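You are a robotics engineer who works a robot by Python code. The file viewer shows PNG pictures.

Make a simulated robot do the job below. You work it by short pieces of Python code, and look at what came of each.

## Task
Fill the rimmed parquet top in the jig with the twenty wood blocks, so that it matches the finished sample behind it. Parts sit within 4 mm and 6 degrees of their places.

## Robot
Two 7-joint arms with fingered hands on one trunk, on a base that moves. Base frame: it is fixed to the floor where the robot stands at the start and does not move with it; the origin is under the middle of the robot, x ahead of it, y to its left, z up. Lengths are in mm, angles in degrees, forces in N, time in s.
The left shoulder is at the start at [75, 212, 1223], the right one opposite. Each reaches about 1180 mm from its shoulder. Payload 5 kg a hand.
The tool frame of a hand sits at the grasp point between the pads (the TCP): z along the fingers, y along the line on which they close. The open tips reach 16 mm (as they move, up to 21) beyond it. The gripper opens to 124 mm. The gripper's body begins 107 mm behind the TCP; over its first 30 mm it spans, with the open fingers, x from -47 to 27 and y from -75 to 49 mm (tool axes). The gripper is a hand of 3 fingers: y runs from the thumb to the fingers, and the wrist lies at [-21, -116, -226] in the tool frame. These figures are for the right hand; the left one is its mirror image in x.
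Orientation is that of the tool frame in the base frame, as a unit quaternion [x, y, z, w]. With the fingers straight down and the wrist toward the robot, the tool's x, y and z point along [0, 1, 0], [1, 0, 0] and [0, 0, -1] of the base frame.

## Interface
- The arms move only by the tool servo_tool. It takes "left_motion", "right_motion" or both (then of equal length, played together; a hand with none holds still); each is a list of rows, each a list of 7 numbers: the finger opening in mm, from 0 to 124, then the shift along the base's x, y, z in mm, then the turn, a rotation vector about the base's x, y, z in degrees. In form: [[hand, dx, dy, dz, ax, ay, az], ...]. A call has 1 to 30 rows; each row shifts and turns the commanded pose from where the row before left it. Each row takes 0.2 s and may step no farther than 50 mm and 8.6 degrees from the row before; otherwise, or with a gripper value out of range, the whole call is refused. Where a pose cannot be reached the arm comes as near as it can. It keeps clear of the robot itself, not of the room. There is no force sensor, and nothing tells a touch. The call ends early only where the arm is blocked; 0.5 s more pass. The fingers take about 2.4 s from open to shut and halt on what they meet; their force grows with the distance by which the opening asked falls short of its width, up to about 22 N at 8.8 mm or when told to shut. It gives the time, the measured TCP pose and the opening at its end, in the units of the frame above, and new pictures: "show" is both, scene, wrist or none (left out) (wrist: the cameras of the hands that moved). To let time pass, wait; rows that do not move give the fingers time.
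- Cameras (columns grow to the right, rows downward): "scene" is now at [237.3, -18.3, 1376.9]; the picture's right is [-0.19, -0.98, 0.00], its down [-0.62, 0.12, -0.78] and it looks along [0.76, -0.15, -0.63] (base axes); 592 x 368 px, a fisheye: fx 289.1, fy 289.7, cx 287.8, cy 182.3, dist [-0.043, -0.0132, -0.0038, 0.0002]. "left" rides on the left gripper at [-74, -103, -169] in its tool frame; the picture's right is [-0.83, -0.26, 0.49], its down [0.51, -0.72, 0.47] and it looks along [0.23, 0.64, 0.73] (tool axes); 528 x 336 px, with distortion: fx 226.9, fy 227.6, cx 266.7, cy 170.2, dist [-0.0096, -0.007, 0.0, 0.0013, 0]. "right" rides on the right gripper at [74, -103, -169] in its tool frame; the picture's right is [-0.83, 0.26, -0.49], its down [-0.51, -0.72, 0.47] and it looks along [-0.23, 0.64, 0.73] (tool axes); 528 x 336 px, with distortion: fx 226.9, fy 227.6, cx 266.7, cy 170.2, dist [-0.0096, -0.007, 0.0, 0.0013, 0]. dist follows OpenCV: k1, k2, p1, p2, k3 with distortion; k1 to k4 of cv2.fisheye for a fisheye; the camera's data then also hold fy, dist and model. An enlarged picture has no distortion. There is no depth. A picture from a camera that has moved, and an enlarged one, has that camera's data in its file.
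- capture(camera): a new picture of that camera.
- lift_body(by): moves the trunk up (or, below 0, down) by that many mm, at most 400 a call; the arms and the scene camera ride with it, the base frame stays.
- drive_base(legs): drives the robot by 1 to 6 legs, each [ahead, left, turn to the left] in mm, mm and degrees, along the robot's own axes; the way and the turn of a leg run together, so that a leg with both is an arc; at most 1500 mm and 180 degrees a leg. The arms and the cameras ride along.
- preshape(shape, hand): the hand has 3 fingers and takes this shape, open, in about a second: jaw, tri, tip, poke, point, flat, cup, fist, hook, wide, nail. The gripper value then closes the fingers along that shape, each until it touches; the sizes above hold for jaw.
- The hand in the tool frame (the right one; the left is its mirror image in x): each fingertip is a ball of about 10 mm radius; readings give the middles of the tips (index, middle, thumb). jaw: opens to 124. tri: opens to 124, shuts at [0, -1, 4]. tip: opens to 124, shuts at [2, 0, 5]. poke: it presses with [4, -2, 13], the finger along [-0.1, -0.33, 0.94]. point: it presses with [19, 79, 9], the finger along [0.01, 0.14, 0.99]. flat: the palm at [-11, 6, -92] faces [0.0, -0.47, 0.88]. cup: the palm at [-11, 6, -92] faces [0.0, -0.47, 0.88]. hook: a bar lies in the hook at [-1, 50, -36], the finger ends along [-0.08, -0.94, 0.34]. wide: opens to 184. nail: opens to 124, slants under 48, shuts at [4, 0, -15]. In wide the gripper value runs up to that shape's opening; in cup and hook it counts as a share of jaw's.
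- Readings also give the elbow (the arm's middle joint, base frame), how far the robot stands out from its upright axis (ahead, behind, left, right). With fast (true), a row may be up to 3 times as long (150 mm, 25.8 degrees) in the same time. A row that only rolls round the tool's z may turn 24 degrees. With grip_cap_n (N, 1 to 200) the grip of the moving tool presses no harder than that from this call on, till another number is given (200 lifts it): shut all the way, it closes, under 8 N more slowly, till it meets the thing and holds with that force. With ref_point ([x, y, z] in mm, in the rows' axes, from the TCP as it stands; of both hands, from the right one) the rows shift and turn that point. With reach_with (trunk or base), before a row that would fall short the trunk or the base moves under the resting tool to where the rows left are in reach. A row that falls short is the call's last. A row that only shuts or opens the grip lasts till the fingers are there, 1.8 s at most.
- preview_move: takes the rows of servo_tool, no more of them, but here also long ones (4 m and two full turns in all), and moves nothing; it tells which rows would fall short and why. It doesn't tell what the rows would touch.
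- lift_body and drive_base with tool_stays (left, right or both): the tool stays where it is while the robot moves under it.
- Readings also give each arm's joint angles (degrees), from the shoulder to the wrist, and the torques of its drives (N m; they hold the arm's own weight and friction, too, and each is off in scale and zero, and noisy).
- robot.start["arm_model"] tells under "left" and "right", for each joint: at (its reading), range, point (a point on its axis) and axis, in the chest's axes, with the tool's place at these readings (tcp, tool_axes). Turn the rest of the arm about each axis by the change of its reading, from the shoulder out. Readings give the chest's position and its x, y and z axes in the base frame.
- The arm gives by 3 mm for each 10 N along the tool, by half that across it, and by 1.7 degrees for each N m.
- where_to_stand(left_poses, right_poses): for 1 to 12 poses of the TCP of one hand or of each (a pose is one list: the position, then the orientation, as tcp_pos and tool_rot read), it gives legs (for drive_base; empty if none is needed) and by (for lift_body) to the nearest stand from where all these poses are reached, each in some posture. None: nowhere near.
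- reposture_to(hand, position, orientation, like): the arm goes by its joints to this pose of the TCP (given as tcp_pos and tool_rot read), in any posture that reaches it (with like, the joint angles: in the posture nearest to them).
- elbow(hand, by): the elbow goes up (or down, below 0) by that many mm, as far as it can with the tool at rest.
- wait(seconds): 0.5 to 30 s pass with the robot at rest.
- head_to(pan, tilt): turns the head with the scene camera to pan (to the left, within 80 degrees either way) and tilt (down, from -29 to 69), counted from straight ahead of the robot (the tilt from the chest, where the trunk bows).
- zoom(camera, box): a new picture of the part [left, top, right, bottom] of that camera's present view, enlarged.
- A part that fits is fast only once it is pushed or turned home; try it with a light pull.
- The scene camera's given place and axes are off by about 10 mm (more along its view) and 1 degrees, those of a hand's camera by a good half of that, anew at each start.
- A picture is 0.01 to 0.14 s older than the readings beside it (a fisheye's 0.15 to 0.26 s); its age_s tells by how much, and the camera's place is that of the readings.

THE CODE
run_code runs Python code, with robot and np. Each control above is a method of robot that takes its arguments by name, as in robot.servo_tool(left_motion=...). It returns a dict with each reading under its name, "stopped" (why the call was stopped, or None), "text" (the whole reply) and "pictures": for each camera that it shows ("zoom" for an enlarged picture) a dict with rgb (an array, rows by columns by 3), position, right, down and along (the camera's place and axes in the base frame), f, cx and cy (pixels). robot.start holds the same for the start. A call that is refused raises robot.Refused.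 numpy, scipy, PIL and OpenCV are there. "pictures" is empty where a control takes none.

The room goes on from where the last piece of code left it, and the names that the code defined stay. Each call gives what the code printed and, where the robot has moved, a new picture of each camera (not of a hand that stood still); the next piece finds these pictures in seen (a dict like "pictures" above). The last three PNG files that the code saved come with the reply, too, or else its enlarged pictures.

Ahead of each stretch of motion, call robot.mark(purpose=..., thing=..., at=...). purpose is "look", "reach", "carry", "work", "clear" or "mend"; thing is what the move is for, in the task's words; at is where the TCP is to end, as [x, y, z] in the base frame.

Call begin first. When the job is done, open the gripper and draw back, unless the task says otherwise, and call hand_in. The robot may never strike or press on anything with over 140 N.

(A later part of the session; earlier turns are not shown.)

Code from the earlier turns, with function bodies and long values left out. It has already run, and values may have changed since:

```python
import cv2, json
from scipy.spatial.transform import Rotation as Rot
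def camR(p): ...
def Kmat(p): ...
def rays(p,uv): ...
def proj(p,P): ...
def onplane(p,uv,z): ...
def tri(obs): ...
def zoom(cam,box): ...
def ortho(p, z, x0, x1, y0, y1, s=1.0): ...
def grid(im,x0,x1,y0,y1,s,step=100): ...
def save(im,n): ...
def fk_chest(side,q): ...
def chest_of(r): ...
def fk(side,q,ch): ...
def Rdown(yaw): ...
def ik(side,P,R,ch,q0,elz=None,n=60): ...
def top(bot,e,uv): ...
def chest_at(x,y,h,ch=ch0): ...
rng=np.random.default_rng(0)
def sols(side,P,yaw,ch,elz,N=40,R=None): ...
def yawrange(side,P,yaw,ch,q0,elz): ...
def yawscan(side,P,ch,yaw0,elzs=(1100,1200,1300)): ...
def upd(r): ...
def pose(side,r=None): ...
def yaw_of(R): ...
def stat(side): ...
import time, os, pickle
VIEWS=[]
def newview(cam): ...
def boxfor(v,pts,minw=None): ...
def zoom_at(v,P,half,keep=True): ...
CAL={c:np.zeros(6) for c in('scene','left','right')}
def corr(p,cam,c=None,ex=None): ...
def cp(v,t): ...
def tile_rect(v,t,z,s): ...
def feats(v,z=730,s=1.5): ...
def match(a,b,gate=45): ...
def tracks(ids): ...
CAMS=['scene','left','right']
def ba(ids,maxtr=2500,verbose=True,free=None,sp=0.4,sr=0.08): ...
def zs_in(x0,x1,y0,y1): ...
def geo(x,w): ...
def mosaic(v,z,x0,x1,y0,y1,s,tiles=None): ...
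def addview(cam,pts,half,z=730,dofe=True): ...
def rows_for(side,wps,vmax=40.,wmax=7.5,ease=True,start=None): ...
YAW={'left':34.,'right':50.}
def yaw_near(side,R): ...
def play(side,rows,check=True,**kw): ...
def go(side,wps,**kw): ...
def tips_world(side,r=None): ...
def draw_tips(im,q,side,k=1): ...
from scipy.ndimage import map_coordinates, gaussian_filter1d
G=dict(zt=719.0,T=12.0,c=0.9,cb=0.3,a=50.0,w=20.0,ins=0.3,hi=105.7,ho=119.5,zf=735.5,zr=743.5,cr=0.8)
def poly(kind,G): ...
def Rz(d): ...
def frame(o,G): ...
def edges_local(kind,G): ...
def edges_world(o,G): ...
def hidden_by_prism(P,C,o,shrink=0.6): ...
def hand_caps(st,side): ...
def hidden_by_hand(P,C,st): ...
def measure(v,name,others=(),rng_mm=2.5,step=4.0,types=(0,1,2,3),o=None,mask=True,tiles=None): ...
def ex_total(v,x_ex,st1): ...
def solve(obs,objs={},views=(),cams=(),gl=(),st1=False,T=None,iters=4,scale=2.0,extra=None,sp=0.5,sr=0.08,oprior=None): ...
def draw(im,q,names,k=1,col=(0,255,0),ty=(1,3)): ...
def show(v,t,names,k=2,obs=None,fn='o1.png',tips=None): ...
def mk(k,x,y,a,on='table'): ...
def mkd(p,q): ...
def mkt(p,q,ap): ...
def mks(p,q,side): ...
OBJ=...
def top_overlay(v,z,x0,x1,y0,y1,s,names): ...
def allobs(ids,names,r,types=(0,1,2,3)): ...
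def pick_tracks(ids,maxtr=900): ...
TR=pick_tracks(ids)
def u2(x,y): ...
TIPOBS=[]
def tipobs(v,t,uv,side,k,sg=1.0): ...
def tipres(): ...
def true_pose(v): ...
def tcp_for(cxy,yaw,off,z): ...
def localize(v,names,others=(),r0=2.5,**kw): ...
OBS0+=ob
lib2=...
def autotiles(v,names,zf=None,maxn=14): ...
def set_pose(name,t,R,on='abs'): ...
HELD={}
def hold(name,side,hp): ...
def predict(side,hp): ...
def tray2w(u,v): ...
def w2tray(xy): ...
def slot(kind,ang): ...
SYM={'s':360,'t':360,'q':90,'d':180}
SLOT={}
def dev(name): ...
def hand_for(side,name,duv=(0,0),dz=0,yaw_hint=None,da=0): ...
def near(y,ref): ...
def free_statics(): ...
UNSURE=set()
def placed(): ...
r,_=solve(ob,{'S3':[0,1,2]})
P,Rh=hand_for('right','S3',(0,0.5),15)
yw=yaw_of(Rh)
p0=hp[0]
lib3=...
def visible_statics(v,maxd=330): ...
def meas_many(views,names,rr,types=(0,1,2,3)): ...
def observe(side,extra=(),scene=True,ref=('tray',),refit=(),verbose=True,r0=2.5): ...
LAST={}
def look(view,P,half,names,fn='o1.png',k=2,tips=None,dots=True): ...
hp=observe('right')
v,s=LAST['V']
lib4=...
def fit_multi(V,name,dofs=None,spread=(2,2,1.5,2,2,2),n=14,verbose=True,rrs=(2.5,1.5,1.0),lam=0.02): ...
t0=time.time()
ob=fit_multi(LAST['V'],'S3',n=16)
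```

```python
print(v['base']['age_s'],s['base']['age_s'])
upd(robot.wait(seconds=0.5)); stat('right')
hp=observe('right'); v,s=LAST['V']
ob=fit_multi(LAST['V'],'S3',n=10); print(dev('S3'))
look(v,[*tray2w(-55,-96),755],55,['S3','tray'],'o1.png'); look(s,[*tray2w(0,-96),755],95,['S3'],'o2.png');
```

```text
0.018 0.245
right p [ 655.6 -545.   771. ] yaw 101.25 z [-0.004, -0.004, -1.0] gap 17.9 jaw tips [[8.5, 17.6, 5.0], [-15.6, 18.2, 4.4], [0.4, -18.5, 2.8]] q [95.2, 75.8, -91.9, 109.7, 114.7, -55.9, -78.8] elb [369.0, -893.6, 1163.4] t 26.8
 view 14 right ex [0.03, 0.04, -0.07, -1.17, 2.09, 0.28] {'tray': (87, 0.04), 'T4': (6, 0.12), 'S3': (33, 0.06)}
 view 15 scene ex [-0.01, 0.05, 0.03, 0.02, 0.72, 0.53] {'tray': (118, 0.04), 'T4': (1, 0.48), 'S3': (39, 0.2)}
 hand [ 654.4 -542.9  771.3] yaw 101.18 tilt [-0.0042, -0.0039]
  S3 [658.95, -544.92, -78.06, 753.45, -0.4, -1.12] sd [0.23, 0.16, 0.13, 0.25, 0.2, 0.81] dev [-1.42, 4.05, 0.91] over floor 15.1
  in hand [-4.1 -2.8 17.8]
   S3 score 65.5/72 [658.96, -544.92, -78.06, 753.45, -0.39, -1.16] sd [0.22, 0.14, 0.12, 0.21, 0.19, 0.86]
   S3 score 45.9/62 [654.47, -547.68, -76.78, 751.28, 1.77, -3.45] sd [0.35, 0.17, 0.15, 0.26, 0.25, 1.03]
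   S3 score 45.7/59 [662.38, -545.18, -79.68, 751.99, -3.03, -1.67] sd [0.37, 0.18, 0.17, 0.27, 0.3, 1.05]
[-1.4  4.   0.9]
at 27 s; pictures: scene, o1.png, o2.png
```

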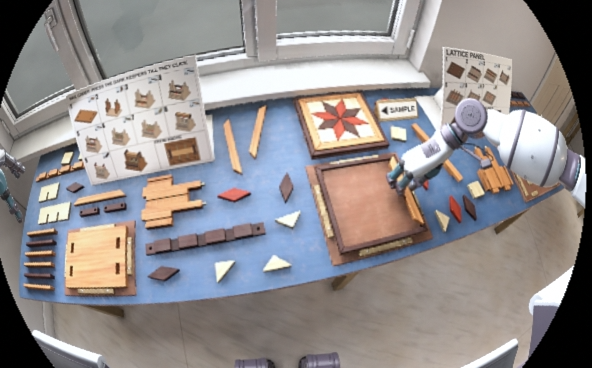

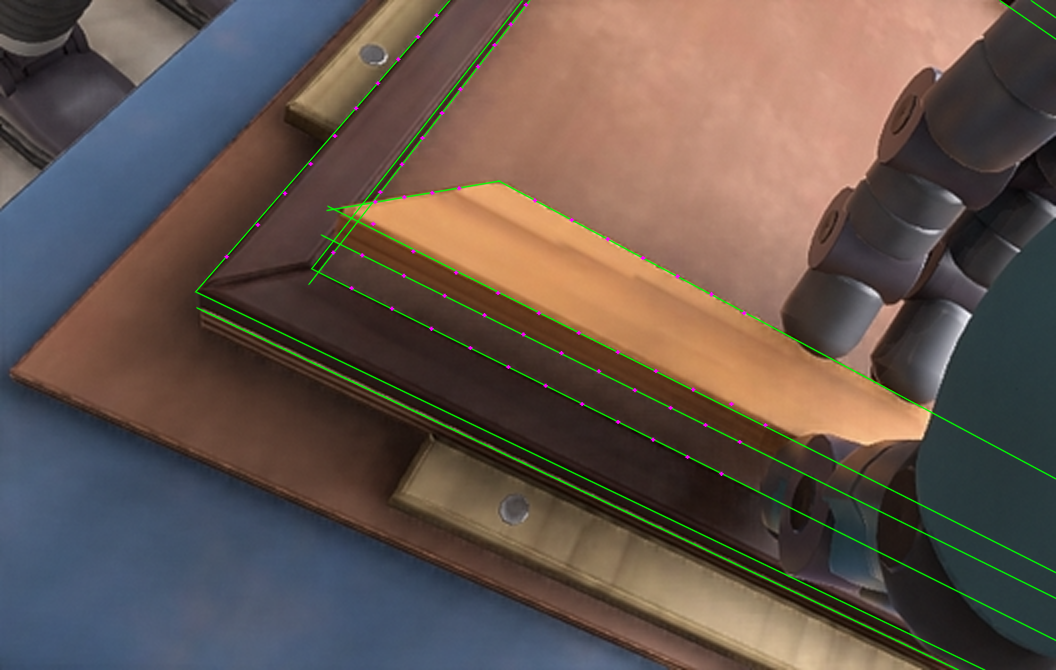

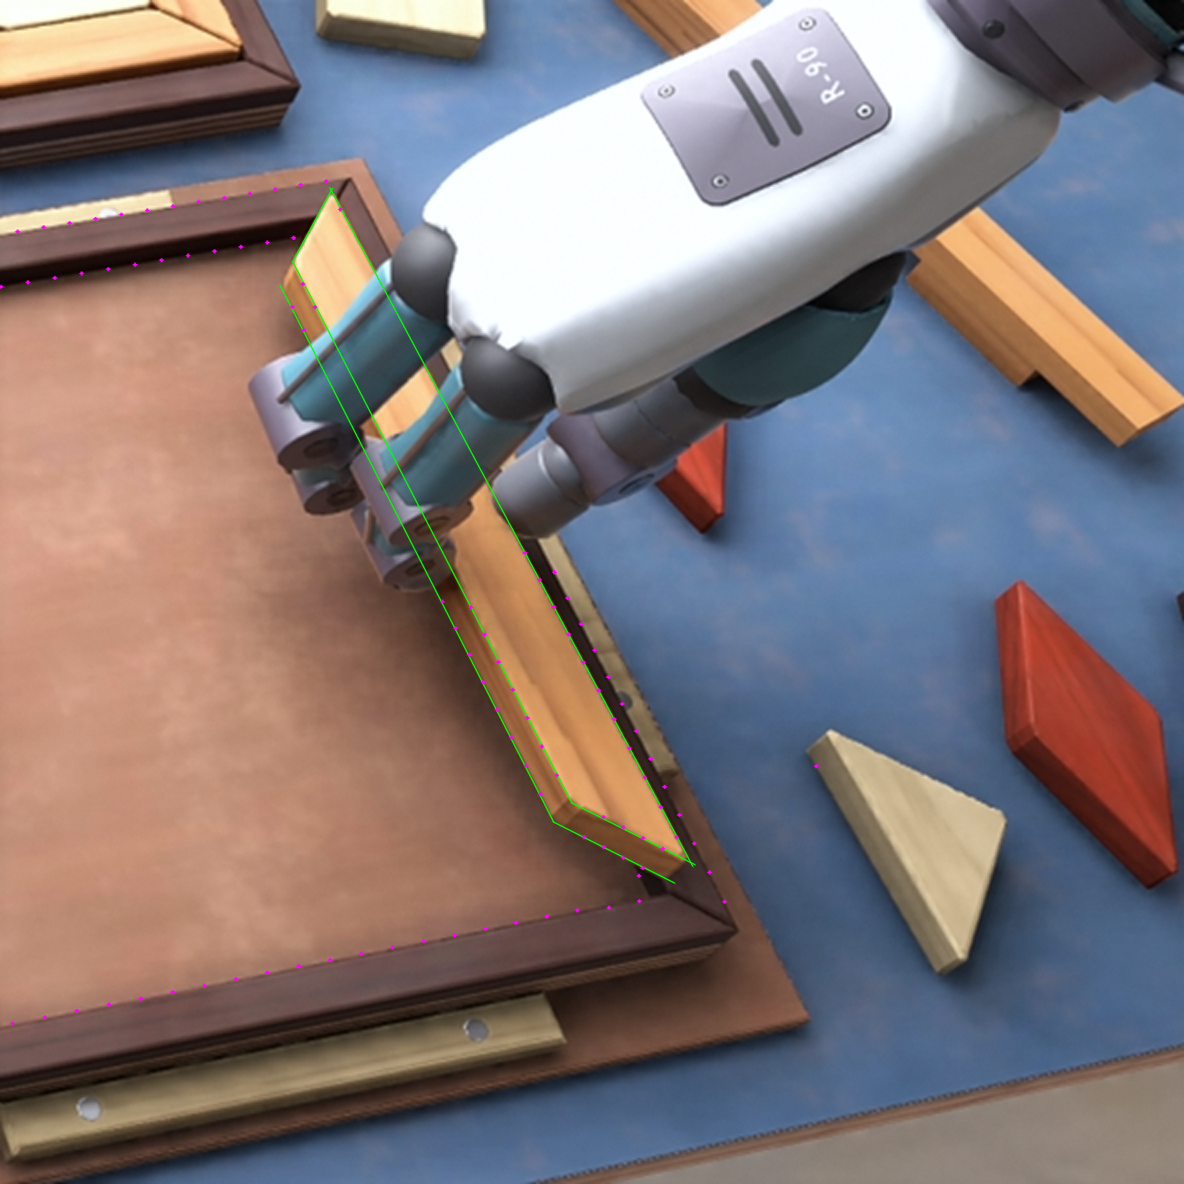

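```python
lib5=r'''
def delta_rows(side,hp,name,tgts,gap=0,settle=2,vmax=8):
    """tgts: list of (du,dv,da,height over floor) for the held block; straight small moves, no tilt change"""
    o=OBJ[name]; t,_=frame(o,G); d0=dev(name); c=t.copy(); a=d0[2]; p=hp[0].copy(); rows=[]
    for du,dv,da,h in tgts:
        s=slot(o['k'],SLOT[name]); c2=np.r_[tray2w(s[0]+du,s[1]+dv),G['zf']+h]
        p2=c2+Rz(da-a)@(p-c); n=max(1,int(np.ceil(max(np.linalg.norm(p2-p)/vmax,abs(da-a)/3))))
        rows+=[[gap,*((p2-p)/n),0,0,(da-a)/n]]*n; p,c,a=p2,c2,da
    rows+=[[gap,0,0,0,0,0,0]]*settle
    return [[float(x) for x in r] for r in rows]
def go(side,wps,settle=2,**kw):
    a={k:kw.pop(k) for k in('vmax','wmax','ease','start') if k in kw}
    rows=rows_for(side,wps,**a); rows+=[[rows[-1][0],0,0,0,0,0,0]]*settle
    return play(side,rows,**kw)
'''
open('lib5.py','w').write(lib5); exec(lib5)
CALOBS=[o for o in LAST['ob'] if o[1]!='S3']
rows=delta_rows('right',hp,'S3',[(0,0.5,0,10.5)]); print(np.array(rows).round(2).tolist())
play('right',rows); stat('right')
hp=observe('right'); CALOBS+=[o for o in LAST['ob'] if o[1]!='S3']
```

```text
[[0.0, 2.09, -3.14, -4.56, 0.0, 0.0, -0.91], [0.0, 0.0, 0.0, 0.0, 0.0, 0.0, 0.0], [0.0, 0.0, 0.0, 0.0, 0.0, 0.0, 0.0]]
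right p [ 658.6 -548.1  765.6] yaw 100.44 z [-0.002, -0.002, -1.0] gap 17.9 jaw tips [[8.5, 17.6, 5.0], [-15.6, 18.2, 4.4], [0.4, -18.5, 2.8]] q [94.7, 75.8, -91.9, 109.2, 114.8, -55.2, -78.9] elb [369.0, -897.5, 1158.5] t 27.5
 view 16 right ex [0.02, 0.05, -0.05, -0.98, 2.25, -0.13] {'tray': (85, 0.04), 'T4': (6, 0.21), 'S3': (33, 0.04)}
 view 17 scene ex [-0.0, 0.03, 0.02, -0.35, 0.66, 0.77] {'tray': (118, 0.04), 'T4': (18, 0.34), 'S3': (37, 0.15)}
 hand [ 657.6 -545.8  765.5] yaw 100.39 tilt [-0.0028, -0.0018]
  S3 [660.25, -548.25, -78.77, 748.25, -0.41, -0.94] sd [0.23, 0.17, 0.14, 0.27, 0.22, 0.79] dev [-0.78, 0.53, 0.2] over floor 9.9
  in hand [-2.3 -2.8 17.2]
at 28 s; pictures: scene, right, 224_zoom.png, 225_zoom.png, 226_zoom.png
```

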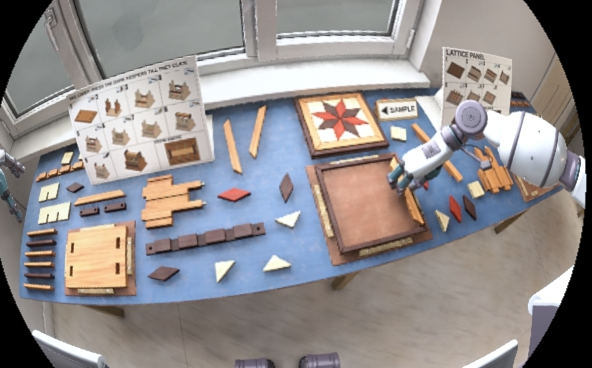

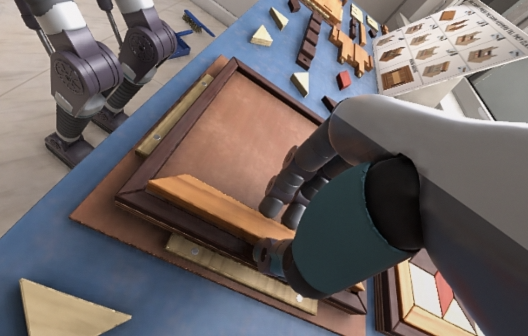

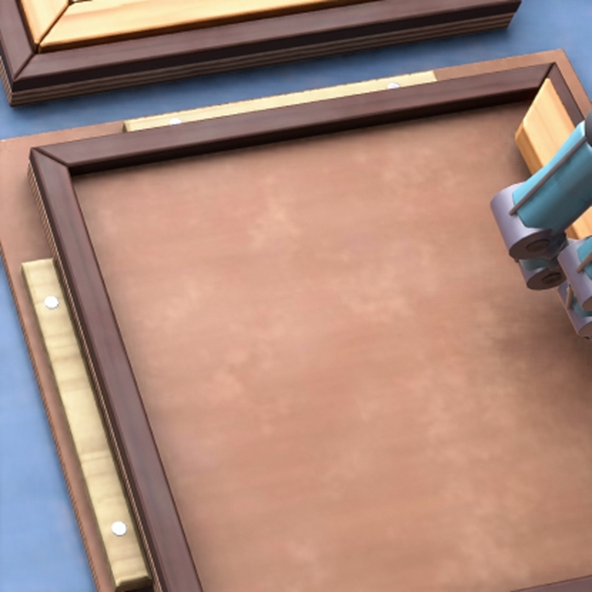

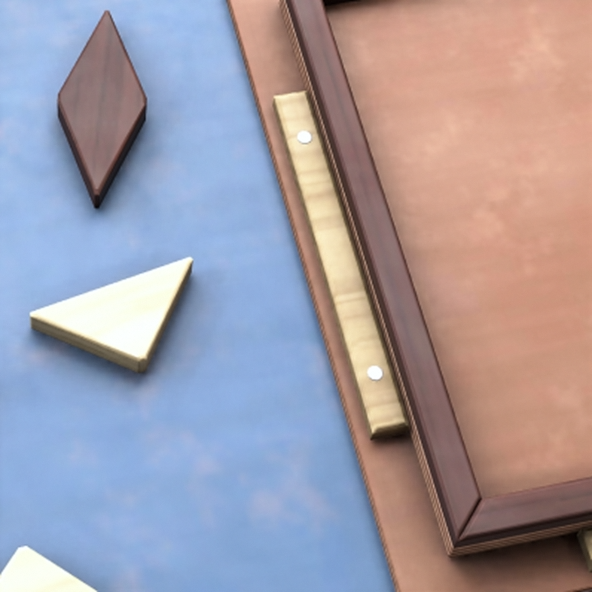

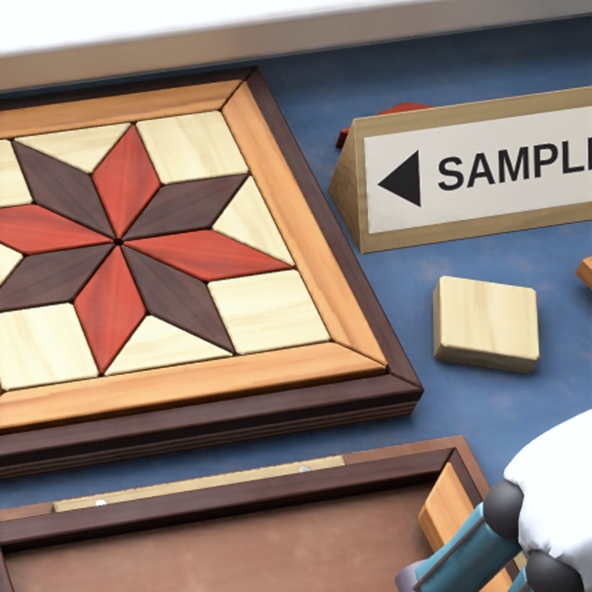

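```python
rows=delta_rows('right',hp,'S3',[(0,0.5,0,6.3),(0,-0.7,0,6.3)],settle=1)
play('right',rows); stat('right')
robot.mark(purpose='clear',thing='border strip',at=(hp[0]+[0,0,25]).tolist())
play('right',[[32,0,0,0,0,0,0],[36,0,0,8,0,0,0],[40,0,0,14,0,0,0],[42,0,0,8,0,0,0],[42,0,0,0,0,0,0],[42,0,0,0,0,0,0]]); stat('right')
def put_down(side):
    name=HELD.pop(side)[0]; o=OBJ[name]; s=slot(o['k'],SLOT[name]); m=SYM[o['k']]
    o['p'][:]=[*tray2w(*s[:2]),o['p'][2]-dev(name)[2],0,0,0]; o['on']='tray'; return name
put_down('right')
hp=observe('right',refit=['S3']); v,s=LAST['V']; CALOBS+=[o for o in LAST['ob'] if o[1]!='S3']
look(v,[*tray2w(-55,-96),745],55,['S3'],'o1.png',k=1.5);
```

```text
right p [ 659.2 -549.9  762.7] yaw 100.44 z [-0.002, -0.004, -1.0] gap 17.0 jaw tips [[8.5, 17.6, 5.0], [-15.6, 18.2, 4.4], [0.4, -18.5, 2.8]] q [94.4, 75.6, -91.8, 108.8, 114.8, -55.2, -79.2] elb [366.7, -897.2, 1159.5] t 28.2
right p [ 659.  -548.4  793. ] yaw 100.44 z [-0.002, -0.002, -1.0] gap 42.1 jaw tips [[8.6, 32.0, 4.9], [-16.0, 30.0, 5.6], [-0.4, -32.3, 2.7]] q [95.7, 76.9, -90.0, 110.7, 115.0, -57.4, -77.2] elb [359.0, -901.4, 1168.9] t 30.6
 view 18 right ex [0.0, 0.09, 0.16, 0.71, -1.97, 2.33] {'tray': (90, 0.24), 'T4': (7, 2.29), 'T3': (41, 0.36), 'S3': (33, 0.23)}
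 view 19 scene ex [-0.03, 0.06, 0.04, 0.31, 0.85, 0.28] {'tray': (123, 0.04), 'T4': (3, 0.47), 'S3': (28, 0.59)}
 hand [ 659.2 -550.2  795.3] yaw 100.60 tilt [-0.0034, -0.0021]
  S3 [664.39, -550.15, -80.49, 0.0, 0.0, 0.0] sd [0.26, 0.15, 0.15] dev [2.92, -2.12, -1.52]
at 31 s; pictures: scene, right, o1.png
```

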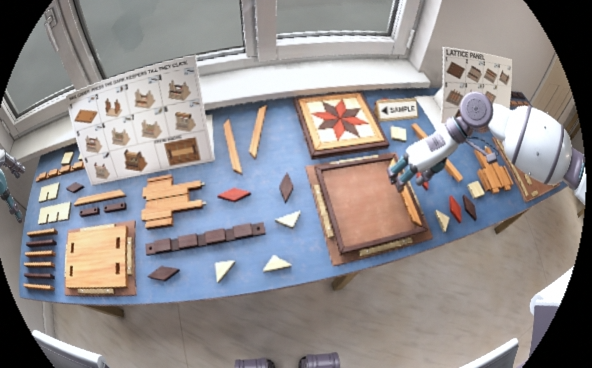

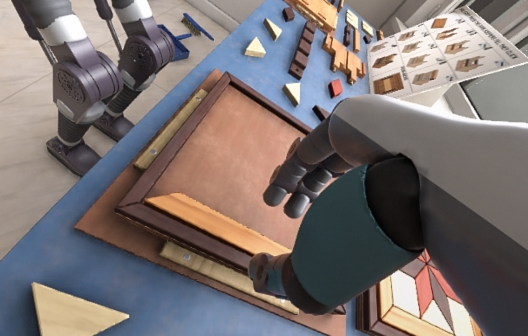

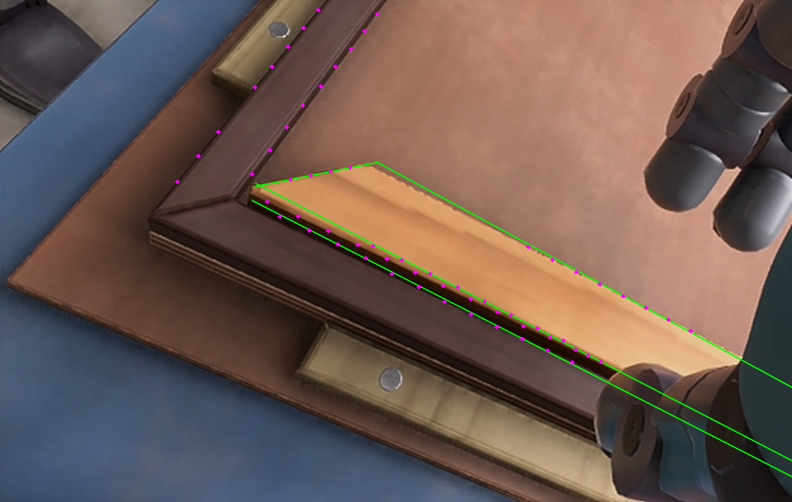

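```python
lib6=r'''
def opoly(o,G):
    if o['k']=='b': return np.array([[1,-1],[1,1],[-1,1],[-1,-1.]])*o['p'][6:8]/2,o['p'][8],0.0
    return poly(o['k'],G),G['T'],G['ins']
def edges_world(o,G):
    if o['k']=='b':
        V,T,_=opoly(o,G); A=[];B=[];N=[]
        for i in range(4):
            a,b=V[i],V[(i+1)%4]; e=(b-a)/np.linalg.norm(b-a); n=np.array([e[1],-e[0]])
            for off,z in((.3,T),(0,T-.3),(.15,T-.15),(0,0)): A.append([*(a-off*n),z]);B.append([*(b-off*n),z]);N.append([*n,0])
        A,B,N=map(np.array,(A,B,N))
    else: A,B,N=edges_local(o['k'],G)
    t,R=frame(o,G); return A@R.T+t,B@R.T+t,N@R.T,R[:,2]
def _clip(p,c,pl,shrink):
    d=c-p; lo=np.zeros(len(p));hi=np.ones(len(p))
    for n,h in pl:
        num=h-shrink-p@n; den=d@n; tt=num/np.where(np.abs(den)<1e-9,1e-9,den)
        hi=np.where(den>0,np.minimum(hi,tt),hi); lo=np.where(den<=0,np.maximum(lo,tt),lo)
    return lo<hi
def hidden_by_prism(P,C,o,shrink=0.6):
    t,R=frame(o,G); p=(P-t)@R; c=(C-t)@R; Z=np.array([0,0,1.])
    if o['k']=='tray':
        out=np.zeros(len(P),bool)
        for a in(0,90,180,270):
            e=Rz(a)[:,0];f=Rz(a)[:,1]; out|=_clip(p,c,[(Z,G['zr']),(-Z,-726),(e,G['ho']),(-e,-G['hi']),(f,G['ho']),(-f,G['ho'])],shrink)
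        return out
    V,T,ins=opoly(o,G); pl=[(Z,T),(-Z,0)]
    for i in range(len(V)):
        a,b=V[i],V[(i+1)%len(V)]; e=(b-a)/np.linalg.norm(b-a); n=np.array([e[1],-e[0],0]); pl.append((n,n[:2]@a-ins))
    return _clip(p,c,pl,shrink)
def measure(v,name,others=(),rng_mm=2.5,step=4.0,types=(0,1,2,3),o=None,mask=True,tiles=None):
    o=o or OBJ[name]; A,B,N,up=edges_world(o,G); tiles=tiles or v['tiles']; k_=o['k']; block=k_ in'dqts'
    if not tiles: return []
    Q=[cp(v,t) for t in tiles]; C=Q[0]['position']; pts=[]
    Hh=G['zr']-G['zf'] if k_=='tray' else opoly(o,G)[1]
    for i in range(0,len(A),4):
        L=np.linalg.norm(B[i]-A[i]); e=(B[i]-A[i])/L; st=step*(2.5 if L>100 else (0.6 if L<35 else 1))
        m0=min(7 if k_!='q' else 5,L*0.3)
        for s in np.linspace(m0,L-m0,max(2,int((L-2*m0)/st)+1)):
            d=C-(A[i]+e*s); d/=np.linalg.norm(d); nd=N[i]@d
            if nd>0.12: ty=[2,3] if block else ([3] if (i<16) else [])
            elif nd<-0.03: ty=[1] if (N[i]+up)@d>0 else [0]
            else: ty=[1] if block else []
            if name=='plate' and nd>0.12: ty=[3]
            for k in ty:
                if k in types: pts.append((i+k,A[i+k]+e*s,e,N[i],nd,st))
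    if not pts: return []
    P=np.array([p[1] for p in pts]); bot=np.array([p[0]%4==3 for p in pts]); hid=hidden_by_hand(P,C,v['st']) if mask else np.zeros(len(P),bool)
    for on in others:
        if on==name or on=='plate': continue
        if np.linalg.norm(OBJ[on]['p'][:2]-o['p'][:2])>330: continue
        if block: hid|=np.where(bot,hidden_by_prism(P,C,OBJ[on],-1.5),hidden_by_prism(P,C,OBJ[on],-0.1 if OBJ[on]['on']!='abs' else -1))
        elif OBJ[on]['k'] in'dqts': hid|=hidden_by_prism(P,C,OBJ[on],-3.5)
        elif k_=='b': hid|=hidden_by_prism(P,C,OBJ[on],-2)
    obs=[]; order=np.argsort([-t['f'] for t in tiles]); UV=[proj(q,P) for q in Q]; F={}
    for j,(ei,p,e,n,nd,st) in enumerate(pts):
        if hid[j]: continue
        d=p-C; D=np.linalg.norm(d); d/=D; m=np.cross(d,e); m/=np.linalg.norm(m); ty=ei%4
        if m@(-up if ty==3 else n)<0: m=-m     # +m points out of the thing
        for ti in order:
            q=Q[ti]; H,W=q['rgb'].shape[:2]; u=UV[ti][j]; zc=(p-C)@camR(q)[2]; mg=(rng_mm+2.5)*q['f']/max(zc,1)
            if zc>0 and mg<u[0]<W-mg and mg<u[1]<H-mg: break
        else: continue
        res=D/q['f']*(zc/D)**1.5; ds=min(0.15,res/2); rr=rng_mm
        if ty>=2: rr=min(rr,max(0.45*nd*Hh,0.7))
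        ss=np.arange(-rr-4*res,rr+4*res,ds); al=np.linspace(-1,1,7)*min(st,4)/2
        PP=p+ss[:,None,None]*m+al[None,:,None]*e; uv=proj(q,PP.reshape(-1,3)).astype(np.float32).reshape(len(ss),len(al),2)
        if ti not in F: F[ti]=np.ascontiguousarray(q['rgb']).astype(np.float32)
        prof=cv2.remap(F[ti],uv[...,0],uv[...,1],cv2.INTER_LINEAR).mean(1)
        g3=gaussian_filter1d(prof,max(res*0.8,0.12)/ds,axis=0,order=1,mode='nearest')/ds*max(res,0.15); gr=np.linalg.norm(g3,axis=1)
        ok=(np.abs(ss)<=rr)&(gr>=np.roll(gr,1))&(gr>=np.roll(gr,-1))&(gr>2.0)
        if block and (ty==2 or (ty<2 and name[0] in'STQ')): ok&=g3.sum(1)<0
        ok=np.where(ok)[0]
        if not len(ok): continue
        sc=gr[ok]*(1-0.3*(ss[ok]/rr)**2)
        k=ok[np.argmax(sc>=0.55*sc.max())] if (block and o['on']=='tray' and ty<2 and name[0] in 'RD') else ok[np.argmax(sc)]
        den=gr[k-1]-2*gr[k]+gr[k+1]; s=ss[k]+(0.5*(gr[k-1]-gr[k+1])/den*ds if den<0 else 0)
        b=(p+s*m-C)@camR(q).T
        sg=np.hypot(0.12,res*0.45)*(2.0 if ty==2 else (1.5 if ty==3 else 1))*(1.5 if k_=='b' else 1)
        obs.append((v['id'],name,ei,b/np.linalg.norm(b),sg,s))
    return obs
def meas_many(views,names,rr,types=(0,1,2,3),oth=None):
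    oth=oth if oth is not None else [n for n in OBJ if OBJ[n]['on']!='table']
    return [o for v in views for n in names for o in measure(v,n,oth,rng_mm=rr,types=types)]
'''
open('lib6.py','w').write(lib6); exec(lib6)
ta=OBJ['tray']['p'][2]
OBJ['plate']=dict(k='b',on='abs',p=np.array([*tray2w(0,0),ta,720.5,0,0,279,279,6.]))
FEN=[]
for k in range(4):
    e=Rz(90*k)[:2,0]*127.5; OBJ['F%d'%k]=dict(k='b',on='abs',p=np.array([*tray2w(*e),ta+90*k,726.5,0,0,12,145,10.])); FEN.append('F%d'%k)
JIG=['tray','plate']+FEN
save(top_overlay(VIEWS[6],735,470,830,-640,-270,2.6,JIG),'o1.png')
```

```text
at 31 s; pictures: o1.png
```

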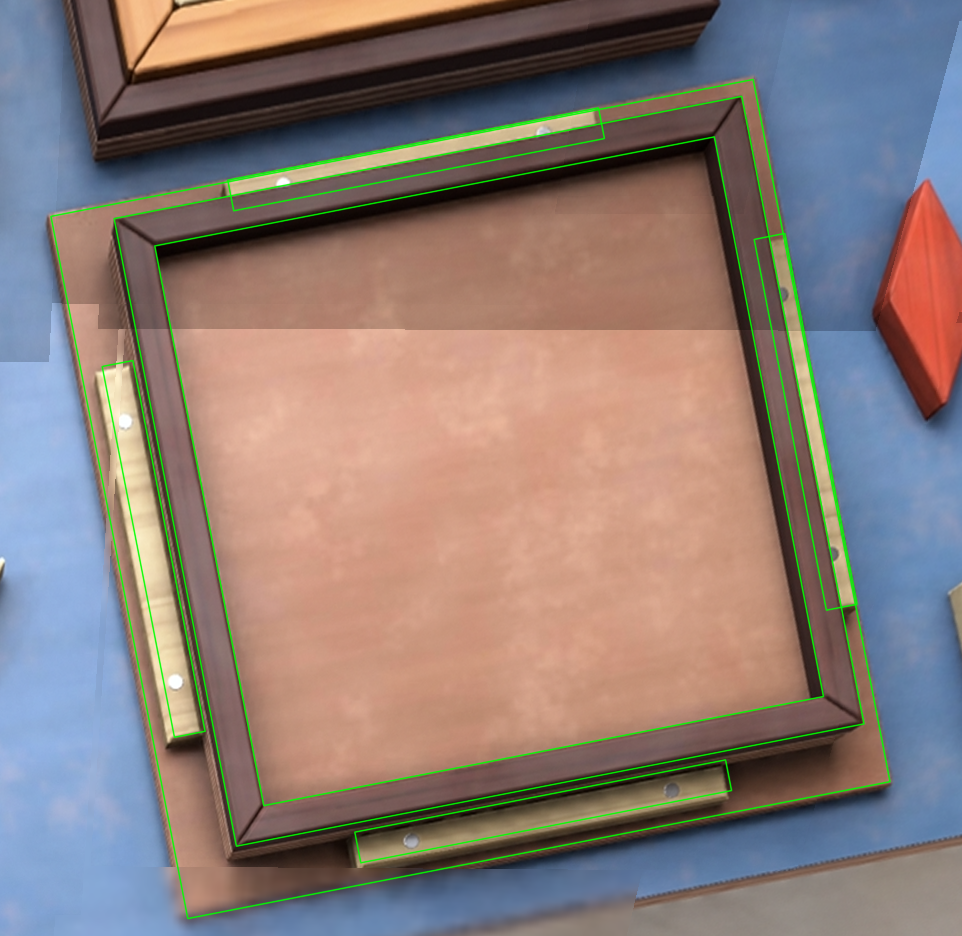

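```python
OBJ['S3_0']=mk('s',857.03,-237.54,-80.82); UNSURE.add('S3_0')
OBS0=[(o[0],'S3_0',*o[2:]) if o[1]=='S3' else o for o in OBS0]
CALOBS=[o for o in CALOBS if o[0]<18]
VV=[VIEWS[i] for i in(0,1,3,4,6,7,8,9,10,11,14,15,16,17)]
for k in range(4): OBJ['F%d'%k]['p'][:2]=tray2w(*(Rz(90*k)[:2,0]*128.3)); OBJ['F%d'%k]['p'][8]=9
for rr in(2.5,1.5,1.0):
    obj_=meas_many(VV,JIG[1:],rr,oth=JIG)
    for n in JIG[1:]:
        r,_=solve([o for o in obj_ if o[1]==n],{n:[0,1,2,6,7,8] if n!='plate' else [0,1,2,3,6,7,8]},oprior={k:1.0 for k in range(9)},iters=3)
        if rr==1: print(n,w2tray(OBJ[n]['p']).round(2),OBJ[n]['p'].round(2).tolist(),len(r),np.median(np.abs(r)).round(2))
OBSJ=obj_
TIPOBS=[t for t in TIPOBS if t[0]==8]
OBS0=[o for o in OBS0 if o[0]!=9 or True]
def recal(extra_obs=(),cams=CAMS,gl=('zt','hi','ho','zf','zr','a')):
    ob=OBS0+OBSJ+CALOBS+list(extra_obs); ids=sorted(set(o[0] for o in ob))
    fr={n:[0,1,2] if OBJ[n]['k']!='b' else [0,1,2,3] for n in set(o[1] for o in ob)}
    r,sd=solve(ob,fr,views=ids,cams=cams,gl=gl,st1=True,T=TR,iters=2,extra=tipres,sp=0.9,sr=0.1)
    print({k:round(float(G[k]),2) for k in gl},'tray',OBJ['tray']['p'][:3].round(2).tolist())
    with np.printoptions(precision=2):
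        for c in cams: print(c,CAL[c],np.array([sd[id(CAL[c]),k] for k in range(6)]))
        for i in ids:
            if VIEWS[i]['cam']!='scene': print(i,VIEWS[i]['cam'],VIEWS[i]['e0'],'yaw %.0f'%yaw_of(pose(VIEWS[i]['cam'],VIEWS[i]['st'])[1]))
t0=time.time(); recal(); print(time.time()-t0)
```

```text
plate [-0.1  0.1] [642.51, -453.97, 11.01, 724.23, 0.0, 0.0, 280.02, 279.77, 3.25] 585 0.19
F0 [128.6   0. ] [768.86, -429.45, 11.09, 726.5, 0.0, 0.0, 12.13, 145.0, 8.07] 99 0.05
F1 [ -0.7 128.2] [617.49, -328.35, 100.99, 726.5, 0.0, 0.0, 11.95, 144.6, 8.69] 132 0.18
F2 [-128.4    0.3] [516.55, -478.33, 190.92, 726.5, 0.0, 0.0, 12.07, 144.97, 7.31] 102 0.14
F3 [  -1.  -127.7] [666.11, -579.55, 280.97, 726.5, 0.0, 0.0, 11.68, 143.83, 9.09] 76 0.07
{'zt': 718.52, 'hi': 107.74, 'ho': 120.69, 'zf': 736.46, 'zr': 745.24, 'a': 50.0} tray [643.79, -454.39, 11.11]
scene [ -0.27   1.09   0.4   -6.06   3.85 -20.78] [0.05 0.07 0.08 0.78 0.83 1.01]
left [-0.22  0.   -0.24  0.66 -1.9  -7.28] [0.11 0.12 0.12 1.15 1.53 1.3 ]
right [ 0.34 -0.43  0.33 -0.23 -2.92 19.99] [0.06 0.06 0.08 0.49 0.54 1.02]
1 right [-0.   -0.04 -0.01  0.42 -0.96 -1.09] yaw -0
2 left [-0.    0.02  0.04  0.2   0.24 -0.09] yaw 30
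4 right [ 0.01  0.03 -0.01  0.47  0.55  0.41] yaw 4
5 left [-0.   -0.02 -0.03 -0.1  -0.3   0.14] yaw 34
7 right [-0.04 -0.05 -0.03 -0.08  0.13 -0.4 ] yaw 50
8 right [ 0.04 -0.    0.09  0.26 -1.6   0.45] yaw 100
10 right [-0.02 -0.04  0.11  0.76 -0.29  1.37] yaw 99
11 right [-0.06  0.09  0.01 -1.65  0.56 -0.57] yaw 99
14 right [ 0.03  0.03 -0.07 -0.36  0.65  0.21] yaw 101
16 right [ 0.02  0.03 -0.05 -0.2   0.83 -0.16] yaw 100
5.428339242935181
at 31 s; pictures: none, as the robot has not moved
```

```python
lib7=r'''
def score(r,ob): sg=np.array([x[4] for x in ob]); return np.exp(-0.5*(r/np.maximum(sg*1.3,0.2))**2).sum()
def loc_multi(u,ref,n=5):
    prev=[w['e0'] for w in VIEWS[:u['id']] if w['cam']==u['cam'] and 'e0' in w]
    starts=[np.zeros(6)]+([prev[-1].copy()] if prev else []); best=None
    if u['cam']!='scene': starts+=[np.r_[0,0,0,rng.normal(size=3)*1.5] for _ in range(n-2)]
    for k,e in enumerate(starts):
        u['e0']=e.copy(); u['ex']=e.copy(); ob=[]
        for rr in(2.5,1.0):
            ob=meas_many([u],ref,rr)
            if len(ob)<10: break
            r,_=solve(ob,views=[u['id']],sp=1.0,sr=0.1,iters=3,scale=2 if rr<2 else 3)
        else:
            sc=score(r,ob)
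            if best is None or sc>best[0]: best=(sc,u['e0'].copy(),ob)
            if k>=1 and best[0]>0.85*len(best[2]): break
    if best is None: u['e0']=np.zeros(6); u['ex']=np.zeros(6); return []
    u['e0']=best[1]; u['ex']=best[1].copy(); return best[2]
def observe(side,scene=True,ref=None,refit=(),verbose=True,nm=6,V=None,keep=True):
    name=HELD[side][0] if side in HELD else None
    fresh=V is None
    if fresh: V=[newview(side)]+([newview('scene')] if scene else [])
    v=V[0]
    if name: predict(side,pose(side))
    mov=([name] if name else [])+list(refit)
    st=sorted([n for n in visible_statics(v) if n not in mov],key=lambda n:np.linalg.norm(OBJ[n]['p'][:2]-pose(side)[0][:2]))[:3]
    ref=list(JIG if ref is None else ref); ref+=[n for n in st if n not in ref]
    if fresh:
        autotiles(v,mov,zf=5); autotiles(v,[n for n in ref if n not in FEN],zf=3,maxn=9)
        for s in V[1:]: autotiles(s,mov+[n for n in ref if n in('tray','plate') or 'tray' not in ref],maxn=10)
    obr=[o for u in V for o in loc_multi(u,ref)]
    if name: predict(side,true_pose(v))
    obm=[]
    for n in mov: obm+=fit_multi(V,n,n=nm,verbose=False,spread=(1.5,1.5,1.2,1.5,1.2,1.5))
    fr={n:[0,1,2,3,4,5] if OBJ[n]['on']=='abs' else [0,1,2] for n in mov if sum(x[1]==n for x in obm)>6}
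    ob=obr+obm; r,sd=solve(ob,fr,views=[u['id'] for u in V],sp=1.0,sr=0.1,iters=2,oprior={0:2,1:2,2:2,3:1.5,4:1.5,5:1.5})
    hp=true_pose(v)
    if keep: CALOBS.extend(obr)
    if verbose:
        for u in V:
            k=np.array([x[0]==u['id'] and x[1] in ref for x in ob]); kk=[x for x,b in zip(ob,k) if b]
            print(' view',u['id'],u['cam'],'ex',u['e0'][3:].round(1).tolist(),'ref %.0f/%d'%(score(r[k],kk) if kk else 0,len(kk)),{n:'%.0f/%d'%(score(r[k],[x for x,b in zip(ob,k) if b]),k.sum()) for n in mov for k in [np.array([x[0]==u['id'] and x[1]==n for x in ob])] if k.any()})
        print(' hand',hp[0],'yaw %.2f'%yaw_of(hp[1]),'tilt',hp[1][:2,2].round(4).tolist())
        for n in fr:
            p=OBJ[n]['p']; print(' ',n,p[:6 if OBJ[n]['on']=='abs' else 3].round(2).tolist(),'sd',[round(float(sd[id(p),k]),2) for k in fr[n]],('dev '+str(dev(n).round(2).tolist())) if n in SLOT else '',('over floor %.1f'%(p[3]-G['zf'])) if OBJ[n]['on']=='abs' else '')
    if name: hold(name,side,hp); print('  in hand',HELD[side][1])
    LAST.update(V=V,ob=ob,hp=hp); return hp
'''
open('lib7.py','w').write(lib7); exec(lib7)
OBJ['S3']['p'][:3]=[*tray2w(0,-96.36),OBJ['tray']['p'][2]-90]
t0=time.time(); hp=observe('right',refit=['S3']); v,s=LAST['V']; print(time.time()-t0)
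TW=tips_world('right')
tA=zoom_at(v,TW[:2].mean(0),16,False); tB=zoom_at(v,TW[2],14,False); tC=zoom_at(s,TW.mean(0)+[0,-8,0],30,False)
v2=dict(v); v2['ex']=None
a=show(v2,tA,[],k=1.5,fn=None,tips='right'); b=show(v2,tB,[],k=1.5,fn=None,tips='right'); save(np.vstack([a,b]),'o1.png')
c=show(s,tC,['S3'],k=2,fn='o2.png',tips='right')
```

```text
view 20 right ex [-0.4, -0.0, 0.7] ref 180/205 {'S3': '25/29'}
 view 21 scene ex [-0.3, 0.1, 0.5] ref 273/293 {'S3': '46/52'}
 hand [ 658.7 -548.6  793.6] yaw 100.42 tilt [-0.0012, -0.0032]
  S3 [662.37, -548.6, -79.24] sd [0.18, 0.09, 0.1] dev [0.08, 0.33, -0.35] 
12.86113429069519
at 31 s; pictures: o1.png, o2.png
```

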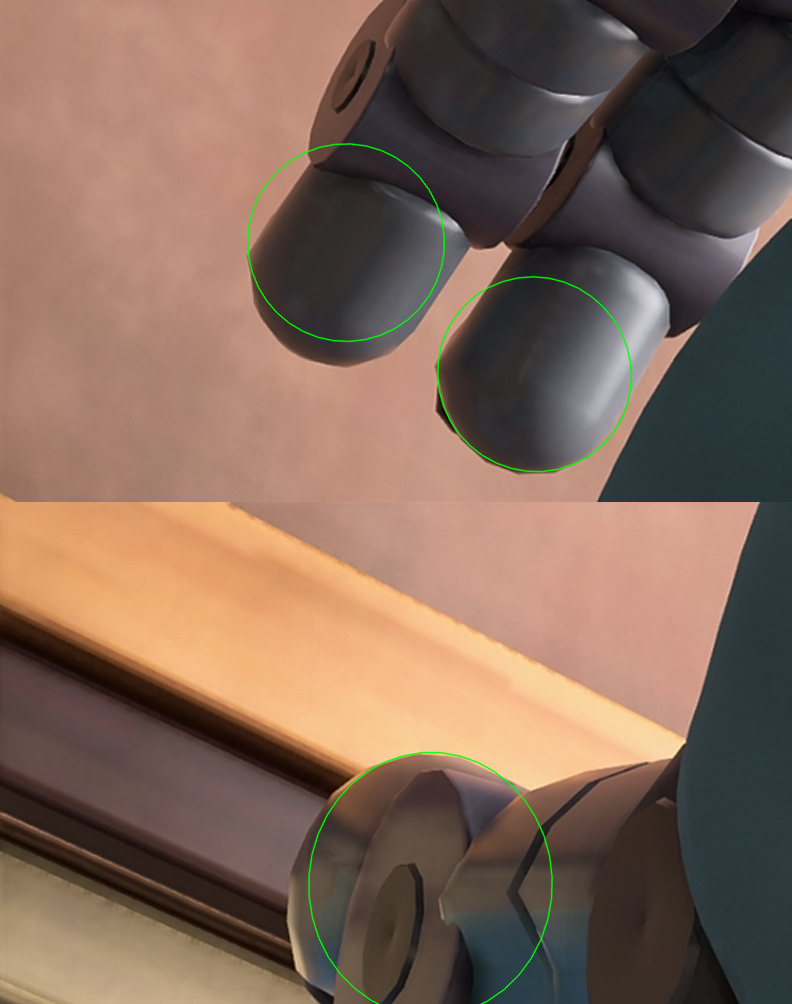

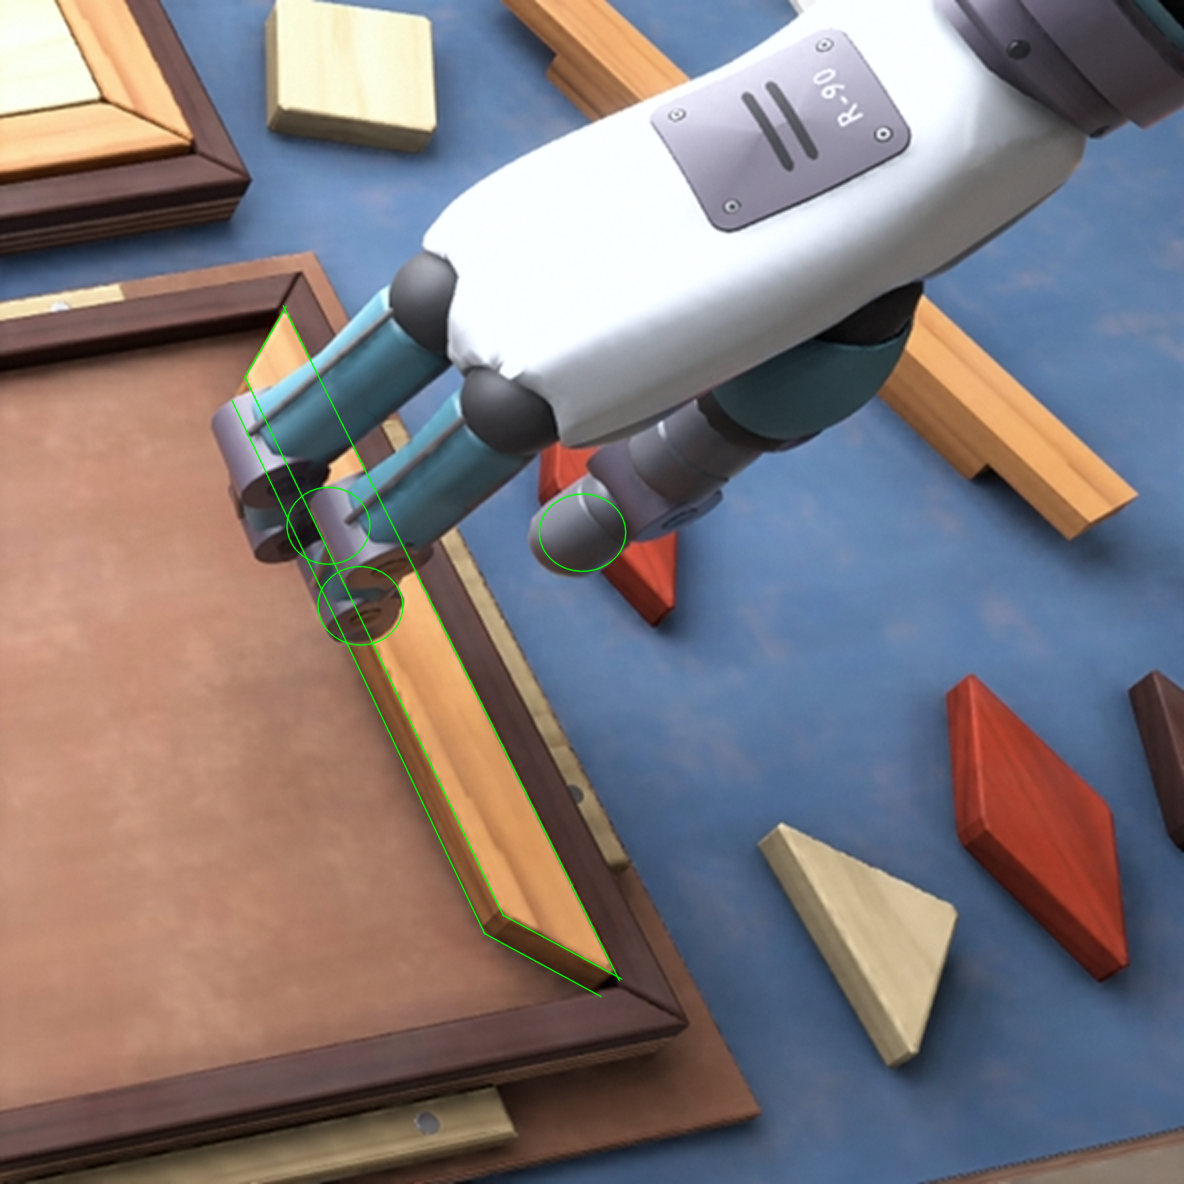

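```python
def uk(x,y,k): return ((x+.5)/k-.5,(y+.5)/k-.5)
Xb,e=tri([(cp(v,tB),uk(418,390,1.5)),(cp(s,tC),uk(574,534,2))]); print(Xb,e,'tool',(Xb-hp[0])@hp[1])
tipobs(v,tA,uk(342,277,1.5),'right',0,1.2); tipobs(v,tA,uk(529,383,1.5),'right',1,1.2); tipobs(v,tB,uk(418,390,1.5),'right',2,1.2)
recal()
hp=true_pose(v); Xb,e=tri([(cp(v,tB),uk(418,390,1.5)),(cp(s,tC),uk(574,534,2))]); print(Xb,e,'tool',(Xb-hp[0])@hp[1])
print(tipres().reshape(-1,3))
for n,o in OBJ.items():
    if o['on']=='table': print(n,o['p'][:3])
```

```text
[ 666.2 -579.9  787.1] [np.float64(0.39043524241794914), np.float64(0.39043524241799893)] tool [ -1.8 -32.1   6.6]
{'zt': 719.16, 'hi': 107.74, 'ho': 120.69, 'zf': 737.04, 'zr': 745.81, 'a': 50.0} tray [643.78, -454.1, 11.15]
scene [ -0.27   1.06   0.37  -6.11   3.62 -21.47] [0.04 0.07 0.08 0.75 0.75 0.93]
left [-0.23 -0.02 -0.27  0.1  -1.76 -7.88] [0.11 0.12 0.11 1.11 1.49 1.25]
right [ 0.35 -0.45  0.3   0.09 -3.51 19.66] [0.05 0.05 0.07 0.41 0.47 0.93]
1 right [ 0.   -0.04 -0.    0.26 -0.95 -1.16] yaw -0
2 left [ 0.    0.02  0.04  0.17  0.27 -0.07] yaw 30
4 right [ 0.02  0.02 -0.01  0.27  0.54  0.26] yaw 4
5 left [-0.01 -0.02 -0.03 -0.08 -0.3   0.13] yaw 34
7 right [-0.03 -0.05 -0.03 -0.17  0.03 -0.48] yaw 50
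8 right [ 0.04 -0.    0.09  0.32 -1.49  0.4 ] yaw 100
10 right [-0.02 -0.04  0.12  0.81 -0.19  1.32] yaw 99
11 right [-0.06  0.09  0.01 -1.61  0.66 -0.61] yaw 99
14 right [ 0.03  0.03 -0.08 -0.11  0.63  0.11] yaw 101
16 right [ 0.02  0.02 -0.05  0.04  0.8  -0.26] yaw 100
20 right [-0.03 -0.02 -0.03 -0.17 -0.14  0.43] yaw 100
[ 666.3 -579.6  787.6] [np.float64(0.4350148578920359), np.float64(0.4350148578922823)] tool [ -1.6 -31.8   5.8]
[[ 0.6 -0.7 -0.4]
 [ 0.4 -0.8 -0.5]
 [ 0.4 -1.4 -0.4]
 [-1.4  1.7  1. ]
 [-0.1  0.3  0.2]
 [ 0.3  0.5  0.3]]
S1 [825.9 -81.1 -73.6]
S2 [ 884.4 -154.2  -96.2]
S4 [ 647.5  325.  -168.8]
T1 [ 462.4 -100.9   54.4]
T2 [ 472.4 -216.    12.1]
T3 [ 606.5 -240.7 -159.3]
T4 [ 578.5 -650.8  -77.1]
R1 [ 664.3 -104.3   96.6]
R2 [ 721.3 -631.5    4.6]
R3 [ 613.4 -717.5    6.7]
D1 [ 687.8 -237.9   -3.1]
D2 [447.6  56.9 108.3]
D3 [ 615.6 -775.3   14.8]
D4 [682.3 452.   97.3]
Q1 [ 880.3 -591.7  -11.2]
Q2 [ 675.5 -825.7   13.7]
Q3 [803.4 557.6   1.4]
Q4 [813.4 463.9   3.2]
S3_0 [ 857.7 -237.2  -80.7]
at 31 s; pictures: none, as the robot has not moved
```

```python
t1=zoom('right',[255,85,385,225])
t2=zoom_at(s,[830,-20,790],110,False)
show(v,t1,[],k=2,fn='o1.png'); save(t2['rgb'],'o2.png')
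v7=VIEWS[10]; save(cv2.resize(v7['base']['rgb'][:200,240:528],None,fx=3,fy=3,interpolation=cv2.INTER_CUBIC),'o3.png')
```

```text
at 31 s; pictures: o1.png, o2.png, o3.png
```

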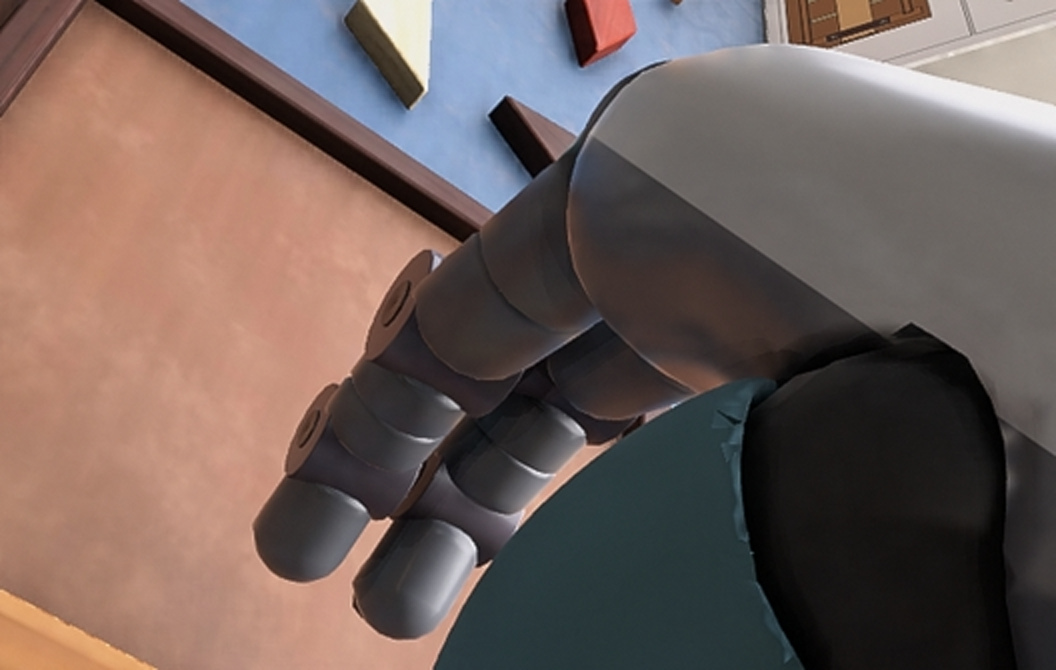

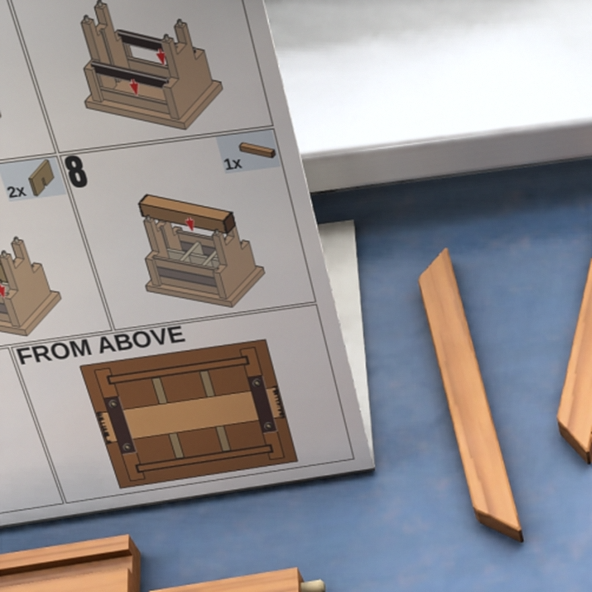

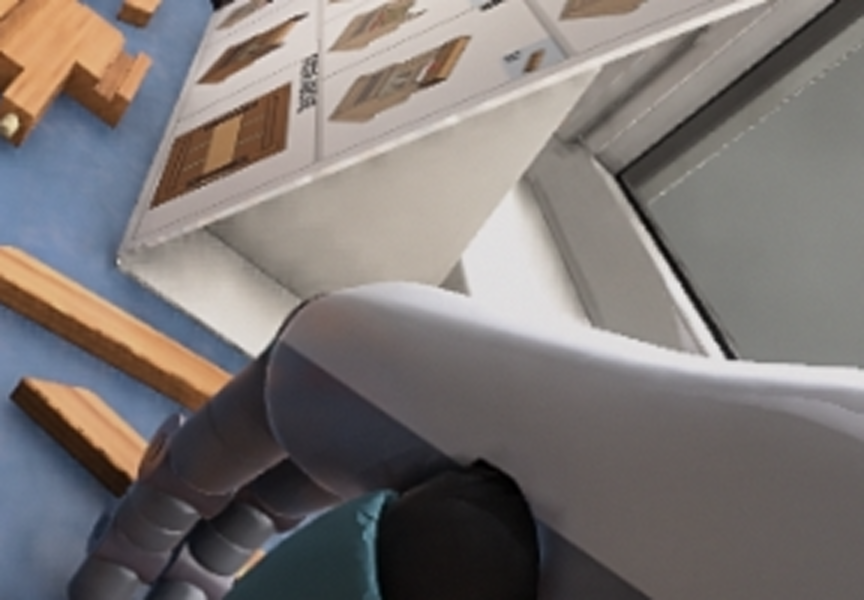

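```python
for nm,a,b in(('DIP',(309,426),(367,613)),('PIP',(396,303),(388,570))):
    Xb,e=tri([(cp(v,t1),uk(*a,2)),(cp(s,tC),uk(*b,2))]); print(nm,np.round(e,1),'tool',(Xb-hp[0])@hp[1])
Xb,e=tri([(cp(v,t1),uk(640,120,2)),(cp(s,tC),uk(510,410,2))]); print('MCP~',np.round(e,1),(Xb-hp[0])@hp[1])
q=cp(s,t2); qb=cp(VIEWS[10],VIEWS[10]['base'])
cb=onplane(q,[(374,469),(354,221),(0,528)],G['zt']+1.5); print(cb)
# the card's right edge: intersection of the two viewing planes
def plane(q,a,b): d=rays(q,[a,b]); n=np.cross(*d); return n/np.linalg.norm(n),q['position']
n1,c1=plane(q,(374,467),(265,0)); n2,c2=plane(qb,(240+125/3,255/3),(240+770/3,0))
for z in(722,760,780,800,850,900,985):
    Xe=np.linalg.solve(np.array([n1,n2,[0,0,1]]),[n1@c1,n2@c2,z]); o=OBJ['S1']['p']; print(z,Xe,'in strip frame (toward card, along)',(Rz(o[2]+180).T@(Xe-[o[0],o[1],0]))[:2]*[1,-1])
```

```text
DIP [0.3 0.3] tool [ 18.4  40.4 -10. ]
PIP [0.3 0.3] tool [ 21.6  48.  -39.3]
MCP~ [1.7 1.7] [ 17.8  39.4 -94.8]
[[774.9 -35.6 720.7]
 [961.7   0.7 720.7]
 [736.2 156.2 720.7]]
722 [773.4 -36.5 722. ] in strip frame (toward card, along) [ 57.7 -37.8]
760 [795.2 -32.2 760. ] in strip frame (toward card, along) [ 55.6 -15.7]
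780 [806.7 -30.  780. ] in strip frame (toward card, along) [54.5 -4.1]
800 [818.1 -27.8 800. ] in strip frame (toward card, along) [53.4  7.5]
850 [846.8 -22.2 850. ] in strip frame (toward card, along) [50.6 36.6]
900 [875.5 -16.7 900. ] in strip frame (toward card, along) [47.8 65.7]
985 [924.3  -7.2 985. ] in strip frame (toward card, along) [ 43.2 115.2]
at 31 s; pictures: none, as the robot has not moved
```

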